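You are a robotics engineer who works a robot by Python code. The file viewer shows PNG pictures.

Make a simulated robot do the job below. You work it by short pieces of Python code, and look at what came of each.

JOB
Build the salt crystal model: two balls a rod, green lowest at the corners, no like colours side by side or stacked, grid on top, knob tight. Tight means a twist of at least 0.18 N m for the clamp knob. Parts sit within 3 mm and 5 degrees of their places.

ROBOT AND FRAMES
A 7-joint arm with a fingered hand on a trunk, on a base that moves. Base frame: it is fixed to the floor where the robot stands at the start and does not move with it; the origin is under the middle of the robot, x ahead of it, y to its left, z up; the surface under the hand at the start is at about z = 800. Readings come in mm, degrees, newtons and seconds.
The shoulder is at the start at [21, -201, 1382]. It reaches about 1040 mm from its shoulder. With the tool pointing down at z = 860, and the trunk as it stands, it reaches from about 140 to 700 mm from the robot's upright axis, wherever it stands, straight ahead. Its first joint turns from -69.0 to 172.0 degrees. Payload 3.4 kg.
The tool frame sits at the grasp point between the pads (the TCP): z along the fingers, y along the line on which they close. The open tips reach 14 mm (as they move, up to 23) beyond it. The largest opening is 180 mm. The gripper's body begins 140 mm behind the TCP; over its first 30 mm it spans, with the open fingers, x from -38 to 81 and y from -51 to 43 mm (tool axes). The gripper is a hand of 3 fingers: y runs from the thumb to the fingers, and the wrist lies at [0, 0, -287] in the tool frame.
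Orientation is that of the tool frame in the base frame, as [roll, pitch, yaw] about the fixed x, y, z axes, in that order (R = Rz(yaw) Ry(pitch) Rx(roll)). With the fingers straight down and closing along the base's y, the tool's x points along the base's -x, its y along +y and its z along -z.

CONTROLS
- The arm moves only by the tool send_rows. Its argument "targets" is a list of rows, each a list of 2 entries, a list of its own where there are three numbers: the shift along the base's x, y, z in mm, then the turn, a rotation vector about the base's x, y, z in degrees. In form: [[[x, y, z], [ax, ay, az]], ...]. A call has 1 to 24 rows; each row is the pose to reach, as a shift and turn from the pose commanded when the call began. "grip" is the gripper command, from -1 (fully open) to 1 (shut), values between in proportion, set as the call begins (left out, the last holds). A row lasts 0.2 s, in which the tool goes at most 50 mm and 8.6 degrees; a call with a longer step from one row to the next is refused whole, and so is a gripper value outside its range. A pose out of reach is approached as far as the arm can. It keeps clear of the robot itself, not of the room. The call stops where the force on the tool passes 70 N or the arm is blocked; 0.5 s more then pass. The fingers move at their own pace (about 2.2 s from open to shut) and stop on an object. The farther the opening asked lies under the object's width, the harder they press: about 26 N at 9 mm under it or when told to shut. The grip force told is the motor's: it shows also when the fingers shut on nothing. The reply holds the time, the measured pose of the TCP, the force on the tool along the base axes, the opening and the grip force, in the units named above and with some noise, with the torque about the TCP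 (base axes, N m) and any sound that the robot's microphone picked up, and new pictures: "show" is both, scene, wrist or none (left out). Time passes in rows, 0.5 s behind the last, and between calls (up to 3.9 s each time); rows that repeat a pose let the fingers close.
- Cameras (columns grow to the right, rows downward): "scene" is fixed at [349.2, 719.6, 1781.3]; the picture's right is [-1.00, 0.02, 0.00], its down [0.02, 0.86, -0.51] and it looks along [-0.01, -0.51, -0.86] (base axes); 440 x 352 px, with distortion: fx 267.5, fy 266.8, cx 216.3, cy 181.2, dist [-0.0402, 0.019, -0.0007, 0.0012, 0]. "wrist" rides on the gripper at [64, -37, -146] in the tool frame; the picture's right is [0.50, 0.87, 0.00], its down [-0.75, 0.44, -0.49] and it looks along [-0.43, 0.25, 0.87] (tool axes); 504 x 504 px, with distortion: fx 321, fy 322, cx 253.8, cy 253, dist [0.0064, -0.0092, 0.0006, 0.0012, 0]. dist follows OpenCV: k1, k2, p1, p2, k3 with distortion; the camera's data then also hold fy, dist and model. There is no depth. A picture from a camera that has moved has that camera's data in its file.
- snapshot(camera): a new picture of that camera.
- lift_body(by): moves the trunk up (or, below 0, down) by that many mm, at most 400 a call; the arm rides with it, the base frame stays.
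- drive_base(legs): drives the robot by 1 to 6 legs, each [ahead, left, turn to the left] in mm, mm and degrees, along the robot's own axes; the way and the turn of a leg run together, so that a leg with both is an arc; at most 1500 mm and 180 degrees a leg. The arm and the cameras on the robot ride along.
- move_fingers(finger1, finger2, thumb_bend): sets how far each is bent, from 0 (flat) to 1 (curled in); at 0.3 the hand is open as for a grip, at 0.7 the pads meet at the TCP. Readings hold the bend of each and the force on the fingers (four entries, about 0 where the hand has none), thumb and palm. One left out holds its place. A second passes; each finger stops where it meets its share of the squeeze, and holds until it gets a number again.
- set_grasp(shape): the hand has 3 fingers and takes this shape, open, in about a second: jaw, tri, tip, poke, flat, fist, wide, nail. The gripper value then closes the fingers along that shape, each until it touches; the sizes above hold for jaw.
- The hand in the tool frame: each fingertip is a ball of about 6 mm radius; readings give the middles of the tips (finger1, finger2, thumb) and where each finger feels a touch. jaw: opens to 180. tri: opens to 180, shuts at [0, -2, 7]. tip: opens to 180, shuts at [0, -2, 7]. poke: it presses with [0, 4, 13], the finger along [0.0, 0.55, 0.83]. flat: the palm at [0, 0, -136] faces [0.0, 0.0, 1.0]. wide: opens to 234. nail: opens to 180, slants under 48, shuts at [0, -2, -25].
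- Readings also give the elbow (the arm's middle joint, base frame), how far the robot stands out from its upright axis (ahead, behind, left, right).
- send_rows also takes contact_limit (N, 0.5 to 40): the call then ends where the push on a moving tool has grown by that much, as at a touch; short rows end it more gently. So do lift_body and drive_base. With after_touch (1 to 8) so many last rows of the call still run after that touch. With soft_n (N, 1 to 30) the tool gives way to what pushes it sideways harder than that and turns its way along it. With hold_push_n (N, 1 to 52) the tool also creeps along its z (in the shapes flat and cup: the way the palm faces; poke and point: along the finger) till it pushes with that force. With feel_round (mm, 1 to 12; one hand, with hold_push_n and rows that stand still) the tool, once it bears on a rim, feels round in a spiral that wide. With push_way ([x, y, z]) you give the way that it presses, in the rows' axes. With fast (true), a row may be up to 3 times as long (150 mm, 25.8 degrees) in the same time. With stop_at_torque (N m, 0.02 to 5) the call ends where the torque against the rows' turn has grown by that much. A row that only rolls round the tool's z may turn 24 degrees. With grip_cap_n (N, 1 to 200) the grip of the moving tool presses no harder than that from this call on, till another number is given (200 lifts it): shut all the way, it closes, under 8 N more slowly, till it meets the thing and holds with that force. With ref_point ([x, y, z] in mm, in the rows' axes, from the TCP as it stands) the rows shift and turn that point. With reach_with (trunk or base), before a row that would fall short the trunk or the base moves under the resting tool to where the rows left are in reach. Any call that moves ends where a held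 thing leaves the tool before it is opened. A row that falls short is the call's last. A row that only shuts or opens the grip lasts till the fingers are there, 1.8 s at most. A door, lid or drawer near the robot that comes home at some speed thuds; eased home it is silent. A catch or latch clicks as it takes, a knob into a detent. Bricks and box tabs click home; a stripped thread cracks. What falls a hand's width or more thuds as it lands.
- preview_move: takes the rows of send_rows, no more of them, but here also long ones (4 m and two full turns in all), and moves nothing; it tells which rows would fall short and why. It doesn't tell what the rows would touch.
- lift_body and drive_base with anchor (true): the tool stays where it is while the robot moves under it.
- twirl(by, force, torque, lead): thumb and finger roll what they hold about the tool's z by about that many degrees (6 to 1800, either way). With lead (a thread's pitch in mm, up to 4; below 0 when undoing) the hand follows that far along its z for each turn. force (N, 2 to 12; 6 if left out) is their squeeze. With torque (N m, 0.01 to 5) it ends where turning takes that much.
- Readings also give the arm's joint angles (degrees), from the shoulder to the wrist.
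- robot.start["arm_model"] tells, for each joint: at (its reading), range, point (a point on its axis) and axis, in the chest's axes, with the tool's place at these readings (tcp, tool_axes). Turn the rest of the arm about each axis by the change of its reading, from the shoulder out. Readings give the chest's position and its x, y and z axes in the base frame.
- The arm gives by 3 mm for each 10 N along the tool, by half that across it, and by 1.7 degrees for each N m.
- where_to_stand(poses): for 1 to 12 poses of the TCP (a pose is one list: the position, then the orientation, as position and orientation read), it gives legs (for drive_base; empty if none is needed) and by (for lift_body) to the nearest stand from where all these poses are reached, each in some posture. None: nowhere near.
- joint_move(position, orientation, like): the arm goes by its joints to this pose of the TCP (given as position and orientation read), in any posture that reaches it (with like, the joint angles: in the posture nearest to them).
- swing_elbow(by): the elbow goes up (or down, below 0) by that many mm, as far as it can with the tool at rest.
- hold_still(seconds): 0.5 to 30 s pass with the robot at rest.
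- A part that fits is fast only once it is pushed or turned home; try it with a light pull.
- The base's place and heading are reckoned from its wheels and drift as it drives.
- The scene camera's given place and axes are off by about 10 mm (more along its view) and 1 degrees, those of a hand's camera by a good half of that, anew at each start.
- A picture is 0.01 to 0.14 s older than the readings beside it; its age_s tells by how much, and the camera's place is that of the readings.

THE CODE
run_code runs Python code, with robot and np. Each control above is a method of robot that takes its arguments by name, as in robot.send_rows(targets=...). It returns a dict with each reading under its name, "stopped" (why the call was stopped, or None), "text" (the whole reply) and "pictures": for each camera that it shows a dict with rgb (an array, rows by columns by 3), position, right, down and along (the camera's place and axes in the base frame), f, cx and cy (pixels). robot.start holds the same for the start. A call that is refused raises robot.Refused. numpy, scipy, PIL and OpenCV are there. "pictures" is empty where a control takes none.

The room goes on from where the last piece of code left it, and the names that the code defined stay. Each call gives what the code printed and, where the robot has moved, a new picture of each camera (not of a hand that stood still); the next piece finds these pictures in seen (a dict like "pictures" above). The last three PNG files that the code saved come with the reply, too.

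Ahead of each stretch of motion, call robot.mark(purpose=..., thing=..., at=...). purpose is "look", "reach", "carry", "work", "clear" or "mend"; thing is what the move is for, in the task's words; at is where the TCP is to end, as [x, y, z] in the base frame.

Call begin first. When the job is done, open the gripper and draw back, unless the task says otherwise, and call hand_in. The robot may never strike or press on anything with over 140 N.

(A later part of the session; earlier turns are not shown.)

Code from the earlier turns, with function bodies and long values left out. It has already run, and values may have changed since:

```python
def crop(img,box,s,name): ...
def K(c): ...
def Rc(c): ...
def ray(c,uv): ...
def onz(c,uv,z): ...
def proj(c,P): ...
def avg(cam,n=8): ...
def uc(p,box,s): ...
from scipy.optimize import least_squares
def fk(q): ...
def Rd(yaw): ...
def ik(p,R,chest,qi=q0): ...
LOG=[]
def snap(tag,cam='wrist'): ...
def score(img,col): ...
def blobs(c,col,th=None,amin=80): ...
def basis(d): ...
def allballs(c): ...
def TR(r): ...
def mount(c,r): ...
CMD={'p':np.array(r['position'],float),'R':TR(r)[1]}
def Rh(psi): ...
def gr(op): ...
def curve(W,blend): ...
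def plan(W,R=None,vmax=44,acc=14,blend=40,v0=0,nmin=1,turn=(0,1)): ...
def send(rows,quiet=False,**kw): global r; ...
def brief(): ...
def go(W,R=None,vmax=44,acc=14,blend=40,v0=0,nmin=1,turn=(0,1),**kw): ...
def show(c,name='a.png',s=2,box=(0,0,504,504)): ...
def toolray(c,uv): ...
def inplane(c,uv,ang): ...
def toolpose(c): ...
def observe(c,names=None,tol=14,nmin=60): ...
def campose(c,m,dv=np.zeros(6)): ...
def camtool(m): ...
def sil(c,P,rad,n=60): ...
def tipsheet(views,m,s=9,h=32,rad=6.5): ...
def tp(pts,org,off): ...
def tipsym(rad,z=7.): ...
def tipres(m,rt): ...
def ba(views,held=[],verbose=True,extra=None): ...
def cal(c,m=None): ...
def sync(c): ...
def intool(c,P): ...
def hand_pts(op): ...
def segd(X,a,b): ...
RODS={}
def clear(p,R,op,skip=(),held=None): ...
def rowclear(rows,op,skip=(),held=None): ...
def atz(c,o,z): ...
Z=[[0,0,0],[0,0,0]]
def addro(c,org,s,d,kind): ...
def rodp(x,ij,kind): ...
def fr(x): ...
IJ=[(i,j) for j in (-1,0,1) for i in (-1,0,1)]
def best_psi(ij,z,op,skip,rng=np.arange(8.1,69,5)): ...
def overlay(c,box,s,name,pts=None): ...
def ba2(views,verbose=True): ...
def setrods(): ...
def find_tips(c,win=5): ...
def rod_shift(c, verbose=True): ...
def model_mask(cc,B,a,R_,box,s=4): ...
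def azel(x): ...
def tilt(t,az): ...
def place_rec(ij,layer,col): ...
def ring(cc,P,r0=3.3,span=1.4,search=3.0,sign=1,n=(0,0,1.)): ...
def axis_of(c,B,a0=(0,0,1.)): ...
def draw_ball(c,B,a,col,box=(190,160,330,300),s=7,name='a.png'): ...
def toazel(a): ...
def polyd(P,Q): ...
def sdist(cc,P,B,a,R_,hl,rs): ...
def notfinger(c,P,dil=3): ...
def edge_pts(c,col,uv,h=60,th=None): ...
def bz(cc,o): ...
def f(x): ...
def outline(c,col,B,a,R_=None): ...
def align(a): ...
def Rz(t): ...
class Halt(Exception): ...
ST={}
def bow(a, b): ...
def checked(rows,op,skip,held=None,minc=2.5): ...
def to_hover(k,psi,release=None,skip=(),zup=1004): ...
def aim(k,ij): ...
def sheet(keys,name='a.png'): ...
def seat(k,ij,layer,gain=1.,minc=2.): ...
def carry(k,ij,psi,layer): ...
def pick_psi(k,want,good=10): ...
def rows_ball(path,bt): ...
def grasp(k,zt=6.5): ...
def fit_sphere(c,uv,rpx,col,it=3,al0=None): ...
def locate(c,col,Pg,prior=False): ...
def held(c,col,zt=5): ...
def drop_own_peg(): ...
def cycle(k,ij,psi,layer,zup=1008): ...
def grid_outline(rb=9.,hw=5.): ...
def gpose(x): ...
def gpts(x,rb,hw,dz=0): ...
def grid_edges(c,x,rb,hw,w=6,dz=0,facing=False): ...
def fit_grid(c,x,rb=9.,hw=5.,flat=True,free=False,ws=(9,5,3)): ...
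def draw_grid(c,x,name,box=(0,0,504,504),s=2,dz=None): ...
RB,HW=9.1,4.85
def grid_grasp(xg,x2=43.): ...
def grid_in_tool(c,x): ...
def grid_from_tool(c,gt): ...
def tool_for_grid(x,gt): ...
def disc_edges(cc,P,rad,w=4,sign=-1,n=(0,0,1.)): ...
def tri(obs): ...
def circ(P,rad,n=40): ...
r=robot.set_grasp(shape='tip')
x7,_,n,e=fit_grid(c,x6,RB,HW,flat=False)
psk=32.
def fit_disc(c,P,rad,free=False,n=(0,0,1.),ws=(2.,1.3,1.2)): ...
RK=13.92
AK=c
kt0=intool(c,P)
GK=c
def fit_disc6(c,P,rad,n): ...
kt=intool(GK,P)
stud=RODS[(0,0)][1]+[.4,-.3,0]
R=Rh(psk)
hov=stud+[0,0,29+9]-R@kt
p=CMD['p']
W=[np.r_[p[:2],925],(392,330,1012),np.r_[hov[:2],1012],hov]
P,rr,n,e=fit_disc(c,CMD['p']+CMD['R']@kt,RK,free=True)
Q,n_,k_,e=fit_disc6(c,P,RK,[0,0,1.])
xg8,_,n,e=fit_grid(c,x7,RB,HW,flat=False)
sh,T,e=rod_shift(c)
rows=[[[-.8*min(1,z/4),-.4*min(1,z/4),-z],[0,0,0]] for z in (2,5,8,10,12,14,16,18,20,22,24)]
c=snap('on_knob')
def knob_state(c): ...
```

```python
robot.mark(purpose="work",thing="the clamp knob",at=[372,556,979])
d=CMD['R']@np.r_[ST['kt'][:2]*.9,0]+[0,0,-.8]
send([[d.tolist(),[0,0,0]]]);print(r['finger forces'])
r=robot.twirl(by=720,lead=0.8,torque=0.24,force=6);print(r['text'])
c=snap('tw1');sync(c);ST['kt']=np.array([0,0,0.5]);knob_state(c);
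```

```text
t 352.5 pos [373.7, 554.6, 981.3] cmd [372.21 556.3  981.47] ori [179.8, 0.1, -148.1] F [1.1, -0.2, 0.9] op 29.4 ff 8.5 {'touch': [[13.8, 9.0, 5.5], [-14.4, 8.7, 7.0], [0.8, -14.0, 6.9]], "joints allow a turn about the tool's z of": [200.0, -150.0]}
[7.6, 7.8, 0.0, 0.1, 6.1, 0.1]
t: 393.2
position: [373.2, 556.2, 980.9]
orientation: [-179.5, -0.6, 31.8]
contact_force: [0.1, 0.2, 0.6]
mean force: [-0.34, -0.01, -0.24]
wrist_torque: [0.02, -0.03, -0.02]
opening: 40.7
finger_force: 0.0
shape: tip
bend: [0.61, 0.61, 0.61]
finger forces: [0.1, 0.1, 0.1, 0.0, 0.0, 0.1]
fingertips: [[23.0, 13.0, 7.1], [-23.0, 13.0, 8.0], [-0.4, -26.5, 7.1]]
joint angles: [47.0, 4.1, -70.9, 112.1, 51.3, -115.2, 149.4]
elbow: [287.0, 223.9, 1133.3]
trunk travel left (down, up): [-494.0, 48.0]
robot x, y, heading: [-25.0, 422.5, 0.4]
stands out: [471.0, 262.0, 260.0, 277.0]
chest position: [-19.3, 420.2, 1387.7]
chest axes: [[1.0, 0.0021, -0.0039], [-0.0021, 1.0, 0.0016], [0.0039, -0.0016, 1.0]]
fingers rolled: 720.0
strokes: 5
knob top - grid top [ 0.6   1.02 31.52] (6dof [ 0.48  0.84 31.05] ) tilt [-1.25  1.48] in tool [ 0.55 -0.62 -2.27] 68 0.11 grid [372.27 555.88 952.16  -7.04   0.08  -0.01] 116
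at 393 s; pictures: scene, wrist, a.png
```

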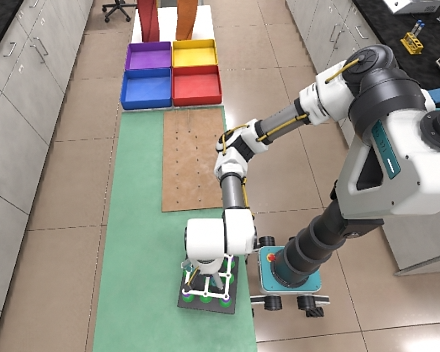

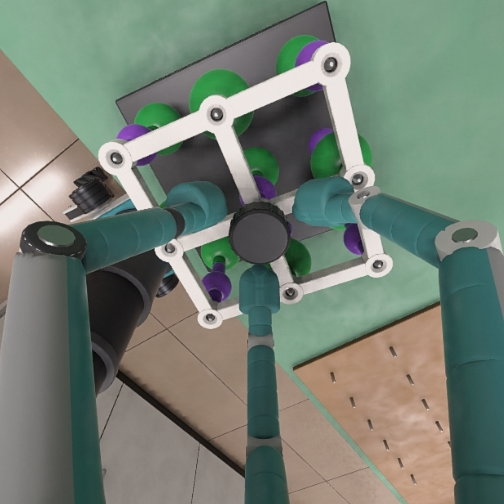

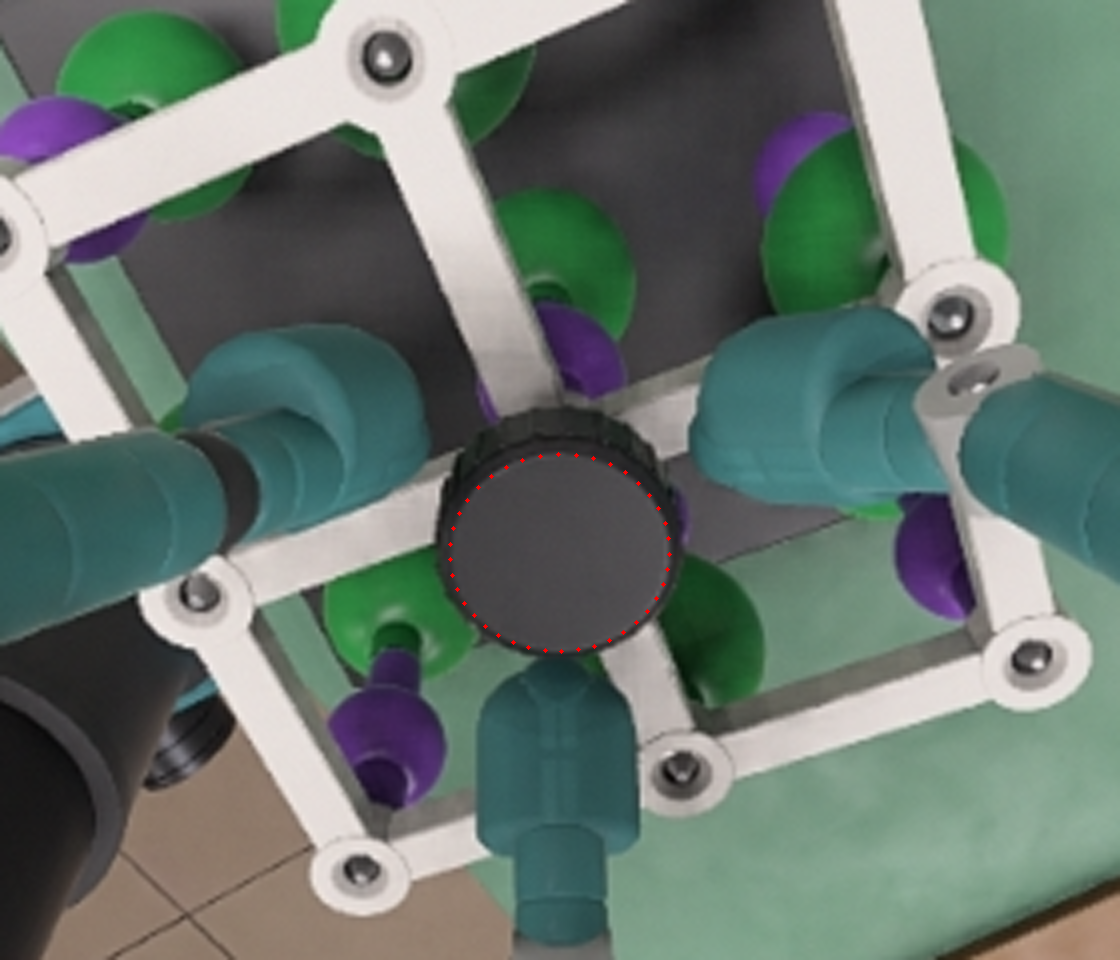

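```python
def roll_rows(total,step=22,shift=(0,0,0)):
    n=int(np.ceil(abs(total)/step))+1;st=np.ones(n);st[0]=st[-1]=.5;u=np.cumsum(st)/st.sum()
    return [[(np.array(shift)*x).tolist(),[0,0,float(total*x)]] for x in u]
c=LOG[-1];d=CMD['R']@np.r_[ST['kt'][:2]*.5,0]+[0,0,1.8]
rows=roll_rows(280,shift=d);print(robot.preview_move(targets=rows)['text'])
send(rows);print(r['joint angles'],r['elbow'])
c=snap('rew1');sync(c);ST['kt']=np.array([0,0,0.]);knob_state(c);
```

```text
every row is in reach
fingertips at the last pose, as now bent (base frame): [[379.0, 531.0, 976.0], [348.0, 566.0, 975.0], [393.0, 575.0, 976.0]]
t 396.6 pos [372.5, 557.5, 982.6] cmd [372.81 556.52 983.2 ] ori [-179.9, -0.2, -48.4] F [0.9, 0.8, -1.1] op 40.9 ff 0.1 {"joints allow a turn about the tool's z of": [300.0, -60.0]}
[84.1, 8.2, -103.0, 114.0, 78.4, -80.2, -114.1] [378.7, 199.6, 1339.4]
knob top - grid top [ 0.66  0.11 30.69] (6dof [ 0.51  0.16 30.36] ) tilt [0.57 0.58] in tool [ 0.71 -0.3   0.06] 67 0.07 grid [373.1  556.2  952.78  -7.12  -0.18   0.24] 109
at 397 s; pictures: scene, wrist, a.png
```

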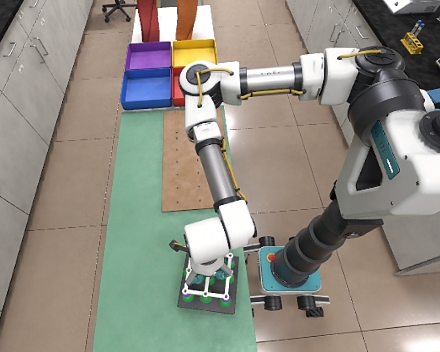

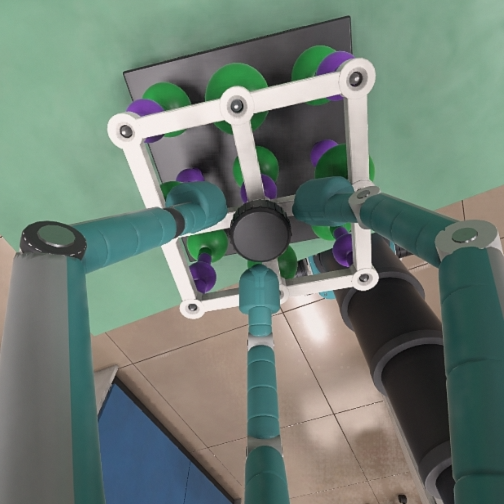

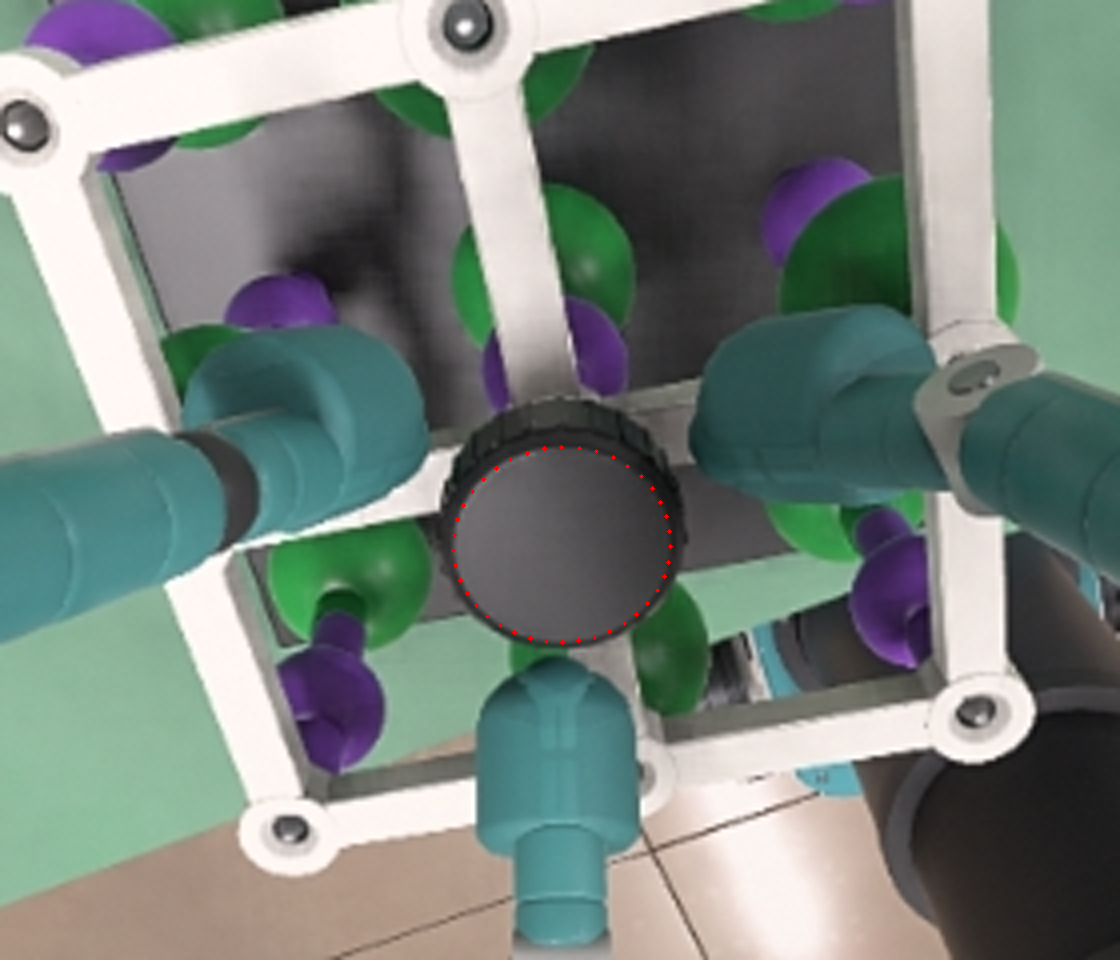

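```python
send([Z],grip=gr(24),grip_cap_n=7)
z1=CMD['p'][2]
send([[[0,0,z],[0,0,0]] for z in (1,2,2,2)]);print(r['finger forces'],r['wrist_torque'])
```

```text
t 397.7 pos [372.5, 557.4, 982.5] cmd [373.06 556.64 983.53] ori [-179.9, -0.3, -48.6] F [-0.7, 0.4, 0.4] op 29.9 ff 6.4 {'mean force': [-0.09, -0.06, 0.24], 'touch': [[14.4, 7.8, 6.9], [-12.7, 7.3, 7.2], [-0.1, -15.7, 6.9]], "joints allow a turn about the tool's z of": [300.0, -60.0]}
t 398.6 pos [372.4, 557.4, 983.0] cmd [373.06 556.64 985.53] ori [-179.9, -0.3, -48.6] F [-0.2, 0.0, -3.7] op 29.9 ff 6.9 {'mean force': [-0.39, -0.17, -3.7], 'touch': [[13.9, 7.6, 6.5], [-12.8, 7.5, 7.6], [-0.1, -16.5, 7.2]], "joints allow a turn about the tool's z of": [300.0, -60.0]}
[5.2, 5.6, 0.0, 0.0, 4.4, 0.0] [0.04, 0.03, 0.0]
at 399 s; pictures: scene, wrist
```

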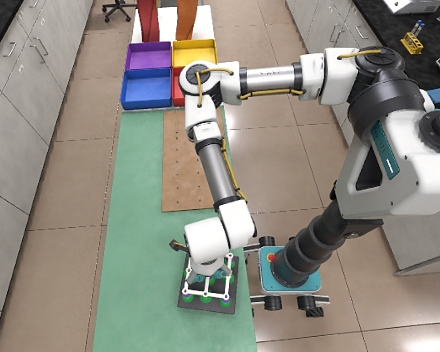

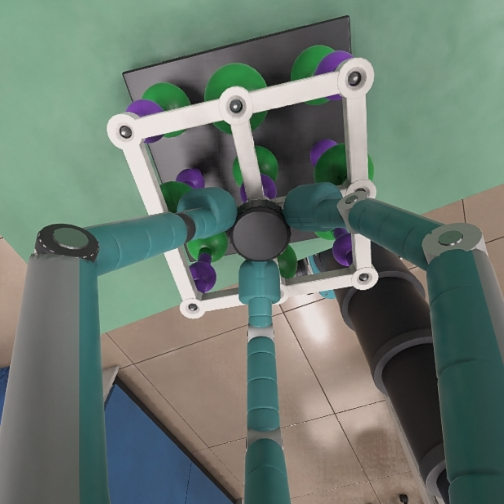

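```python
def stroke(total=-270,dz0=0,step=18,tq=0.12):
    rows=roll_rows(total,step,shift=(0,0,total/360*.8))
    for q in rows: q[0][2]+=dz0
    send(rows,stop_at_torque=tq);print('torque',r['wrist_torque'],r['finger forces'],r['joint angles'])
stroke(-270,-2.)
c=snap('st1');sync(c);knob_state(c);
```

```text
Traceback (most recent call last):
  File "code92", line 6, in <module>
    stroke(-270,-2.)
    ~~~~~~^^^^^^^^^^
  File "code92", line 5, in stroke
    send(rows,stop_at_torque=tq);print('torque',r['wrist_torque'],r['finger forces'],r['joint angles'])
    ~~~~^^^^^^^^^^^^^^^^^^^^^^^^
  File "code9", line 28, in send
    r=robot.send_rows(targets=rows,**kw)
Refused: row 1 steps farther than a row can; nothing moved
at 399 s; pictures: scene, wrist
```

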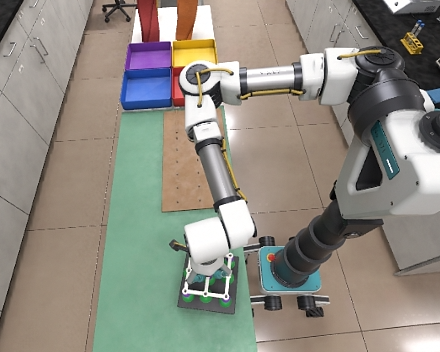

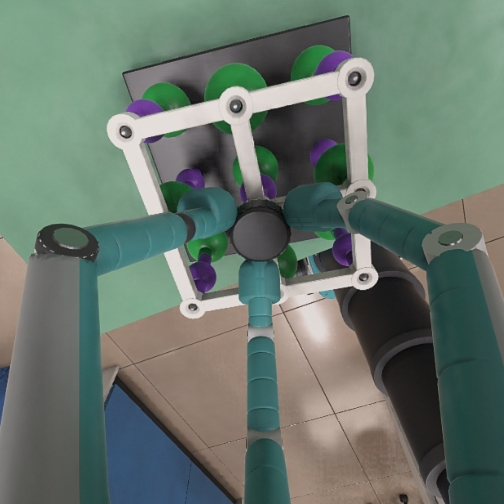

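```python
stroke(-270,-2.,step=17)
c=snap('st1');sync(c);knob_state(c);
```

```text
t 403.0 pos [373.0, 556.5, 980.8] cmd [373.06 556.64 982.93] ori [-179.7, -0.6, 41.9] F [0.0, -0.6, 0.2] op 31.5 ff 5.8 {'touch': [[14.6, 7.8, 6.4], [-14.2, 7.9, 7.6], [0.3, -16.1, 6.1]], "joints allow a turn about the tool's z of": [30.0, -330.0]}
torque [0.01, 0.0, 0.05] [4.4, 4.8, 0.1, 0.1, 3.5, 0.0] [61.8, 9.0, -83.8, 113.4, 64.1, -101.4, 148.3]
knob top - grid top [ 0.56  1.02 30.92] (6dof [ 0.35  0.56 29.9 ] ) tilt [-1.53  2.06] in tool [ 0.84 -0.73 -0.76] 54 0.12 grid [373.   556.1  952.77  -7.08   0.05  -0.02] 115
at 403 s; pictures: scene, wrist, a.png
```

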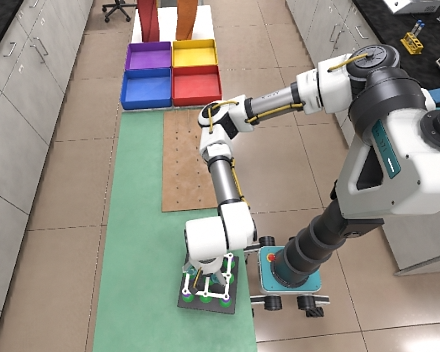

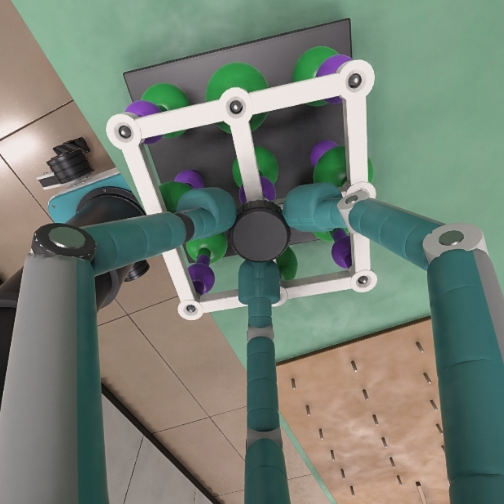

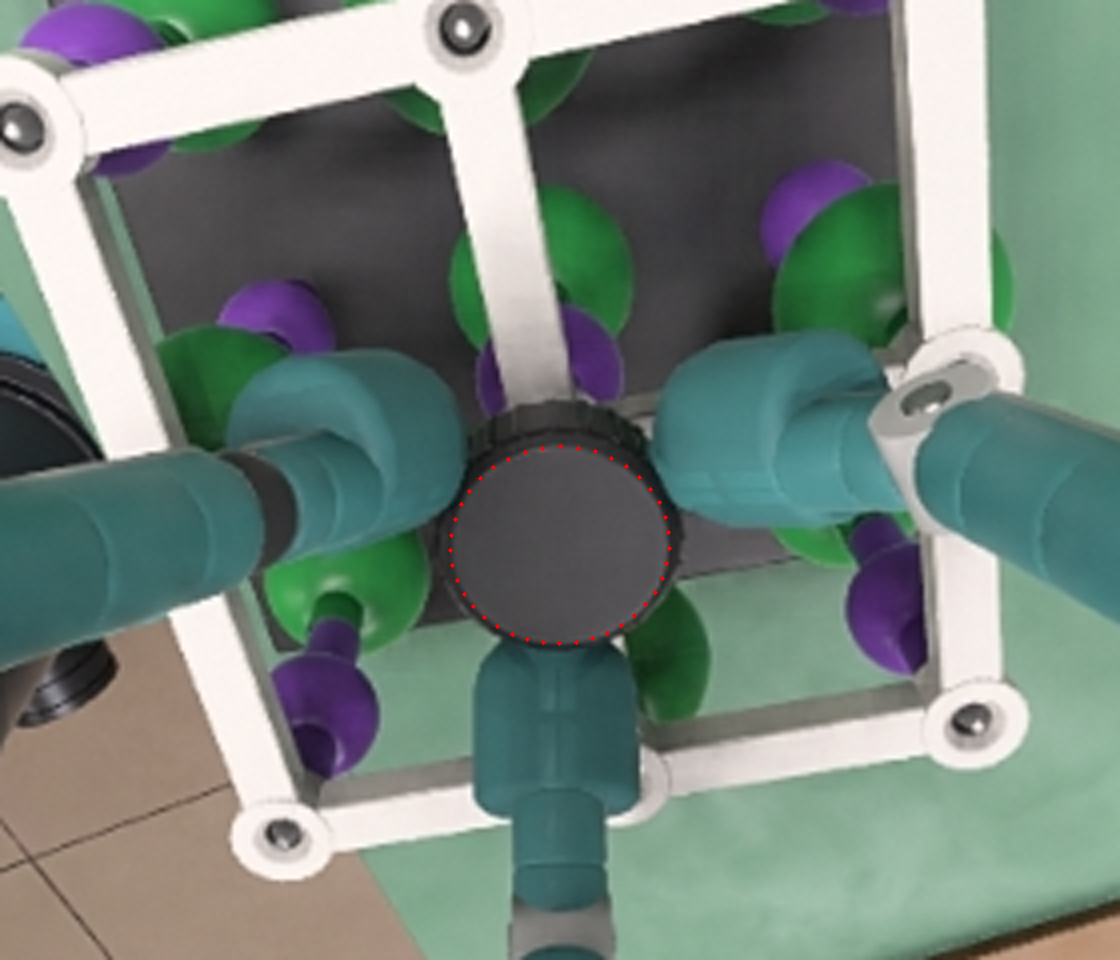

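```python
def regrip(back=270):
    send([Z]+roll_rows(back,23),grip=gr(42),quiet=True)
    if r['stopped']: raise Halt('stopped')
    send([Z],grip=gr(24),quiet=True)
for i in range(2):
    regrip();print('grip',r['opening'],r['finger_force'],r['contact_force'],r['wrist_torque'])
    stroke(-270,0,step=17)
    if r['stopped'] or abs(r['wrist_torque'][2])>.1: break
c=snap('st2');sync(c);knob_state(c);
```

```text
grip 28.7 4.7 [0.1, 0.2, 0.2] [0.0, 0.01, 0.02]
t 412.5 pos [373.8, 557.1, 982.1] cmd [373.42 556.03 982.31] ori [-179.5, -0.6, 41.6] F [-1.4, -1.3, -0.5] op 28.1 ff 4.5 {'touch': [[14.3, 7.8, 7.2], [-14.2, 8.2, 6.8], [-0.4, -14.7, 7.4]], "joints allow a turn about the tool's z of": [30.0, -330.0]}
torque [-0.03, -0.01, -0.01] [4.2, 4.0, 0.1, 0.0, 4.3, 0.0] [62.1, 8.9, -83.7, 113.4, 64.4, -101.4, 148.8]
grip 30.2 4.6 [-0.1, -1.6, 0.0] [-0.03, 0.01, -0.02]
STOPPED t: 422.2
position: [373.4, 558.3, 981.4]
orientation: [-179.8, -0.8, 42.7]
contact_force: [2.0, -0.3, 0.4]
wrist_torque: [-0.01, -0.02, 0.19]
opening: 30.7
finger_force: 6.8
shape: tip
bend: [0.65, 0.64, 0.63]
finger forces: [4.8, 7.6, 0.1, 0.0, 5.5, 0.0]
fingertips: [[16.7, 7.7, 6.8], [-16.7, 12.0, 6.0], [0.2, -19.9, 6.3]]
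touch: [[12.6, 6.4, 7.7], [-13.2, 8.6, 7.1], [-0.4, -16.4, 6.6]]
joint angles: [62.5, 8.9, -84.4, 113.2, 64.4, -100.7, 147.7]
elbow: [338.5, 192.5, 1213.3]
joints allow a turn about the tool's z of: [30.0, -320.0]
trunk travel left (down, up): [-495.0, 48.0]
robot x, y, heading: [-25.0, 422.6, 0.4]
stands out: [468.0, 262.0, 260.0, 298.0]
chest position: [-20.0, 419.8, 1389.4]
chest axes: [[1.0, 0.0021, -0.0044], [-0.0021, 1.0, 0.0018], [0.0044, -0.0018, 1.0]]
stopped in row 17: the torque grew by the amount asked; the commanded pose is now the measured one
t 422.2 pos [373.4, 558.3, 981.4] cmd [373.4 558.3 981.4] ori [-179.8, -0.8, 42.7] F [2.0, -0.3, 0.4] op 30.7 ff 6.8 {'touch': [[12.6, 6.4, 7.7], [-13.2, 8.6, 7.1], [-0.4, -16.4, 6.6]], "joints allow a turn about the tool's z of": [30.0, -320.0], 'stopped in row 17': 'the torque grew by the amount asked; the commanded pose is now the measured one'}
torque [-0.01, -0.02, 0.19] [4.8, 7.6, 0.1, 0.0, 5.5, 0.0] [62.5, 8.9, -84.4, 113.2, 64.4, -100.7, 147.7]
knob top - grid top [ 0.52  0.92 29.76] (6dof [ 0.31  0.5  28.81] ) tilt [-1.68  2.79] in tool [-0.68 -0.28 -0.26] 53 0.12 grid [371.77 556.91 952.15  -7.17   0.02   0.01] 111
at 422 s; pictures: scene, wrist, a.png
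```

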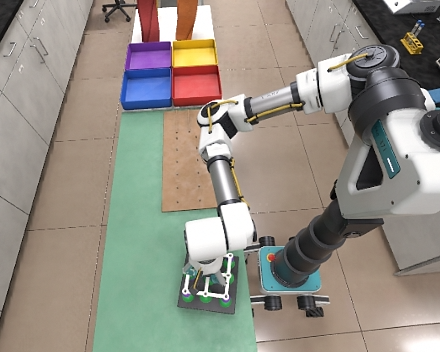

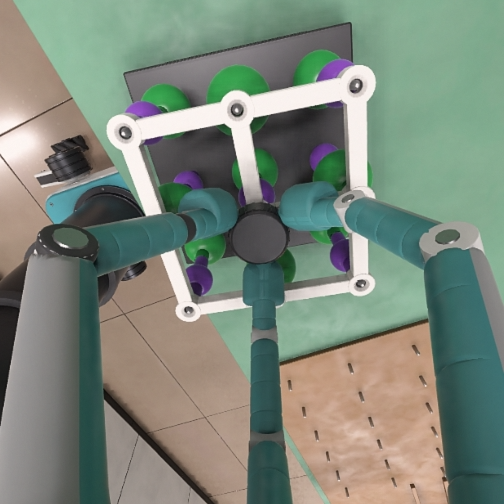

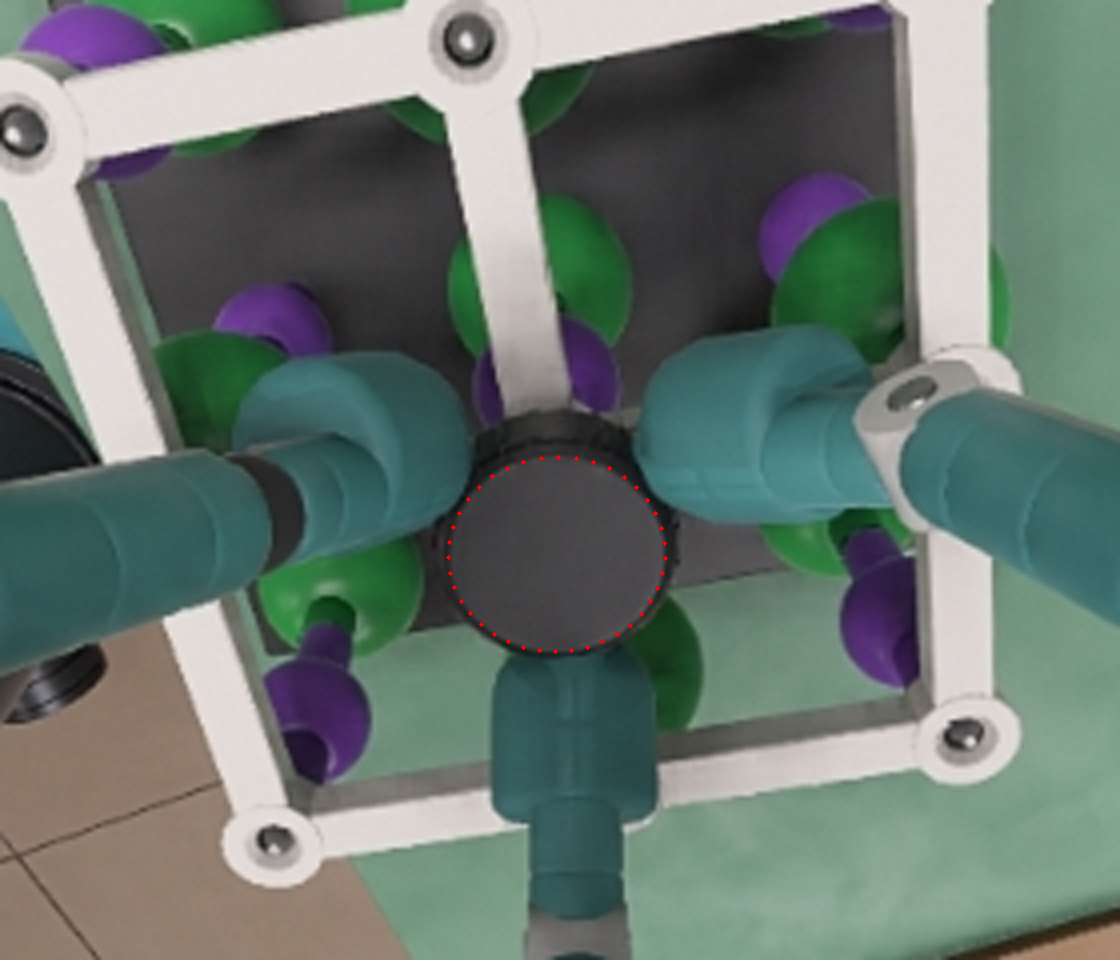

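```python
send([Z,Z,Z],grip=gr(19),grip_cap_n=15);print(r['wrist_torque'],r['finger forces'])
t0=r['wrist_torque'][2]
send([[[0,0,0],[0,0,-1.5*i]] for i in range(1,14)],stop_at_torque=float(np.clip(.27-t0,.04,.2)),quiet=True);print(r['text'] if not r['stopped'] else '')
c=snap('tight');sync(c);knob_state(c);
```

```text
t 423.2 pos [373.9, 558.4, 981.2] cmd [372.98 558.1  981.66] ori [-179.8, -0.8, 42.8] F [3.0, 1.4, -0.8] op 30.7 ff 15.1 {'mean force': [2.52, -0.09, 0.12], 'touch': [[12.3, 7.7, 6.1], [-15.5, 8.8, 5.6], [0.1, -15.8, 5.7]], "joints allow a turn about the tool's z of": [30.0, -320.0]}
[0.01, -0.03, 0.14] [11.4, 14.9, 0.0, 0.1, 13.4, 0.0]
t: 426.2
position: [376.0, 557.4, 980.1]
orientation: [-179.5, -0.6, 23.9]
contact_force: [3.9, 0.2, -0.6]
wrist_torque: [0.04, -0.06, 0.22]
opening: 30.1
finger_force: 14.8
shape: tip
bend: [0.65, 0.64, 0.63]
finger forces: [10.2, 15.8, 0.0, 0.1, 14.0, 0.1]
fingertips: [[15.4, 9.2, 6.7], [-18.2, 9.4, 5.8], [0.5, -18.5, 6.5]]
touch: [[12.4, 8.0, 6.0], [-14.6, 7.4, 5.8], [-0.3, -16.8, 6.0]]
joint angles: [59.7, 8.4, -82.0, 113.0, 62.3, -103.5, 165.2]
elbow: [331.4, 199.2, 1195.9]
joints allow a turn about the tool's z of: [10.0, -340.0]
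trunk travel left (down, up): [-495.0, 48.0]
robot x, y, heading: [-25.0, 422.5, 0.4]
stands out: [469.0, 262.0, 260.0, 297.0]
chest position: [-19.7, 419.9, 1389.4]
chest axes: [[1.0, 0.0021, -0.0046], [-0.0021, 1.0, 0.0018], [0.0046, -0.0017, 1.0]]
knob top - grid top [ 0.77  1.14 30.43] (6dof [ 0.67  1.12 30.31] ) tilt [-0.86  1.19] in tool [-0.88 -0.81 -1.09] 48 0.07 grid [371.79 557.3  951.7   -7.31   0.14   0.11] 112
at 426 s; pictures: scene, wrist, a.png
```

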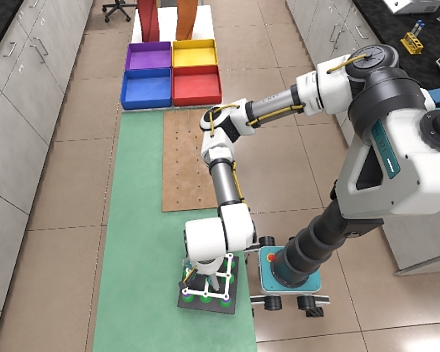

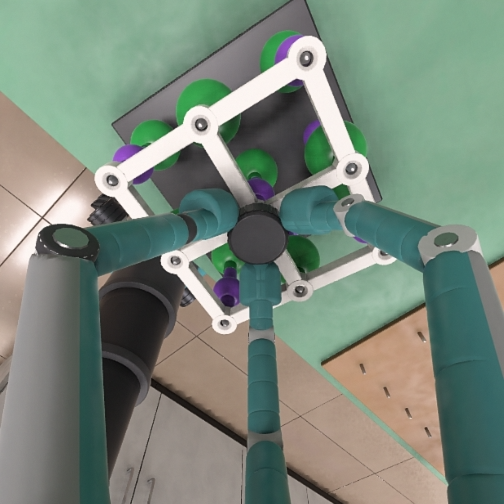

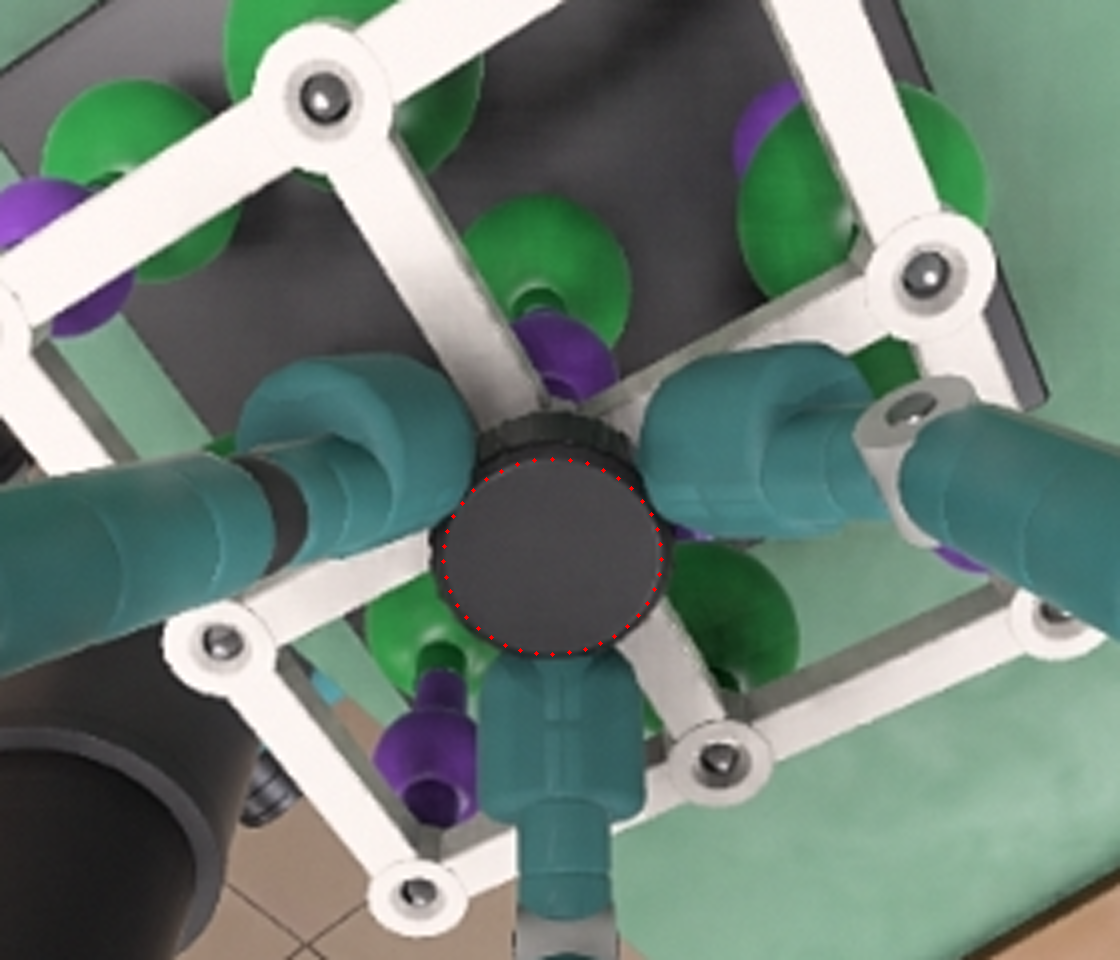

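```python
d=CMD['R']@np.r_[ST['kt'][:2]*.7,0]+[0,0,.5]
send([Z]+roll_rows(75,20,shift=d),grip=gr(42));print(r['wrist_torque'])
send([Z],grip=gr(19),grip_cap_n=15);print(r['wrist_torque'],r['finger forces'])
a0=r['orientation'][2]
send([[[0,0,0],[0,0,-2.5*i]] for i in range(1,23)],stop_at_torque=.27,quiet=True);print(r['text'] if not r['stopped'] else '',a0-r['orientation'][2])
c=snap('tight2');sync(c);knob_state(c);
```

```text
t 428.7 pos [372.9, 558.6, 981.4] cmd [372.91 558.34 981.55] ori [-179.8, -0.8, 98.2] F [0.2, 0.3, 0.3] op 42.4 ff 0.0 {"joints allow a turn about the tool's z of": [90.0, -270.0]}
[-0.03, 0.03, 0.0]
t 429.6 pos [371.6, 558.0, 981.3] cmd [372.91 558.34 981.55] ori [-179.9, -0.8, 98.0] F [-0.8, 0.5, 0.3] op 31.0 ff 10.2 {'mean force': [-0.13, -0.3, 0.15], 'touch': [[12.9, 6.8, 6.5], [-15.2, 8.1, 7.0], [-1.2, -15.8, 5.5]], "joints allow a turn about the tool's z of": [90.0, -270.0]}
[-0.05, -0.01, -0.03] [7.8, 9.5, 0.0, 0.0, 9.6, 0.0]
STOPPED t: 432.7
position: [371.9, 557.9, 981.3]
orientation: [-179.8, -0.8, 81.2]
contact_force: [0.8, -0.7, -0.1]
wrist_torque: [-0.01, -0.05, 0.24]
opening: 30.0
finger_force: 14.7
shape: tip
bend: [0.65, 0.64, 0.63]
finger forces: [12.8, 15.9, 0.0, 0.1, 13.8, 0.1]
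fingertips: [[16.1, 8.5, 5.4], [-17.3, 11.3, 7.6], [-0.2, -19.5, 6.6]]
touch: [[13.0, 6.2, 5.9], [-14.8, 7.6, 6.6], [0.4, -16.2, 6.1]]
joint angles: [66.9, 9.6, -88.1, 113.4, 67.8, -96.3, 110.9]
elbow: [350.2, 191.4, 1238.3]
joints allow a turn about the tool's z of: [70.0, -290.0]
trunk travel left (down, up): [-494.0, 48.0]
robot x, y, heading: [-25.0, 422.6, 0.4]
stands out: [454.0, 262.0, 260.0, 300.0]
chest position: [-20.1, 419.3, 1389.1]
chest axes: [[1.0, 0.0021, -0.0044], [-0.0021, 1.0, 0.0022], [0.0044, -0.0022, 1.0]]
stopped in row 8: the torque grew by the amount asked; the commanded pose is now the measured one
 16.799999999999997
knob top - grid top [-0.18  1.03 29.91] (6dof [ 0.08  0.65 29.06] ) tilt [0.86 1.77] in tool [-0.38 -0.51 -0.42] 47 0.07 grid [371.71 556.42 951.68  -7.21   0.01  -0.21] 119
at 433 s; pictures: scene, wrist, a.png
```

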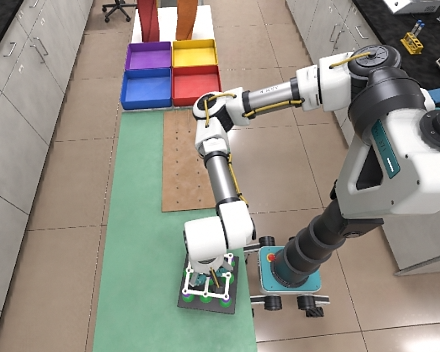

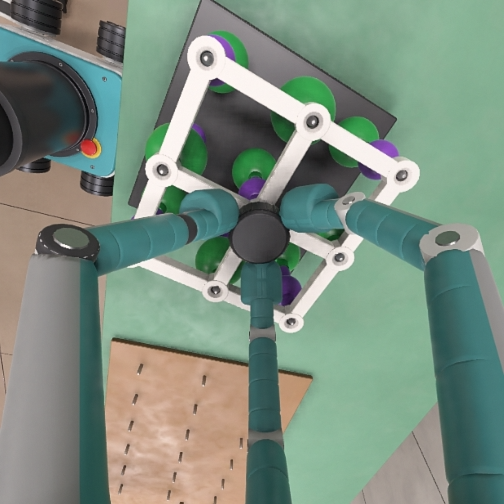

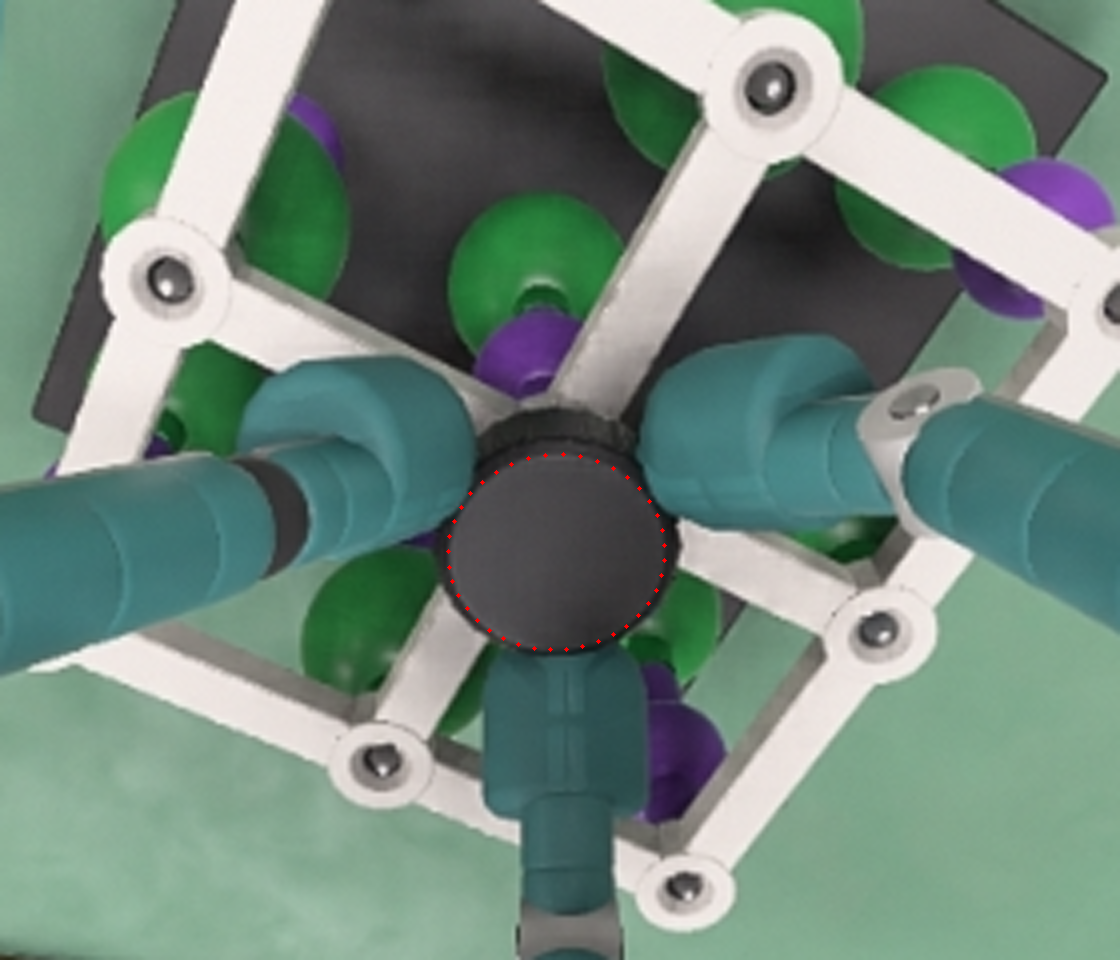

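```python
end=np.array([400,390,1050.]);robot.mark(purpose="clear",thing="the clamp knob",at=list(end))
send([Z],grip=gr(60),quiet=True);print(r['opening'],r['wrist_torque'])
c=snap('final_top');sync(c);FT=c;knob_state(c)
rows=plan([CMD['p']+[0,0,68],end],Rz(45)@Rh(-98.8),blend=[(40,60)],acc=10,turn=(.25,1));print(checked(rows,60,[]))
send(rows,grip=-1);print(r['text'])
S9=snap('final','scene');crop(S9['rgb'],(165,235,255,325),10,'b.png');crop(S9['rgb'],(0,0,440,352),2.5,'c.png');
```

```text
58.5 [0.04, 0.0, -0.03]
knob top - grid top [-0.14  0.79 29.45] (6dof [ 0.13  0.37 28.41] ) tilt [0.63 2.05] in tool [-0.54 -0.19  0.16] 71 0.11 grid [372.66 556.3  952.25  -7.16  -0.05  -0.12] 128
(20.3, (-1, 0))
t 436.9 pos [398.6, 389.8, 1048.8] cmd [ 400.  390. 1050.] ori [-179.9, -0.1, 126.2] F [0.5, -0.5, 0.7] op 180.2 ff 0.1 {"joints allow a turn about the tool's z of": [120.0, -230.0]}
t: 436.9
position: [398.6, 389.8, 1048.8]
orientation: [-179.9, -0.1, 126.2]
contact_force: [0.5, -0.5, 0.7]
wrist_torque: [-0.02, -0.01, 0.01]
opening: 180.2
finger_force: 0.1
shape: tip
bend: [0.3, 0.3, 0.28]
finger forces: [0.0, 0.0, 0.0, 0.0, 0.1, 0.1]
fingertips: [[83.0, 48.8, 7.0], [-83.5, 47.9, 7.7], [-0.6, -95.6, 8.4]]
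joint angles: [77.0, 34.0, -85.4, 129.1, 79.8, -94.9, 58.2]
elbow: [325.6, 33.6, 1315.2]
joints allow a turn about the tool's z of: [120.0, -230.0]
trunk travel left (down, up): [-494.0, 48.0]
robot x, y, heading: [-25.0, 422.6, 0.4]
stands out: [521.0, 263.0, 260.0, 462.0]
chest position: [-20.9, 417.9, 1386.6]
chest axes: [[1.0, 0.0021, -0.0041], [-0.0021, 1.0, 0.0034], [0.0041, -0.0034, 1.0]]
at 437 s; pictures: scene, wrist, a.png, b.png, c.png
```

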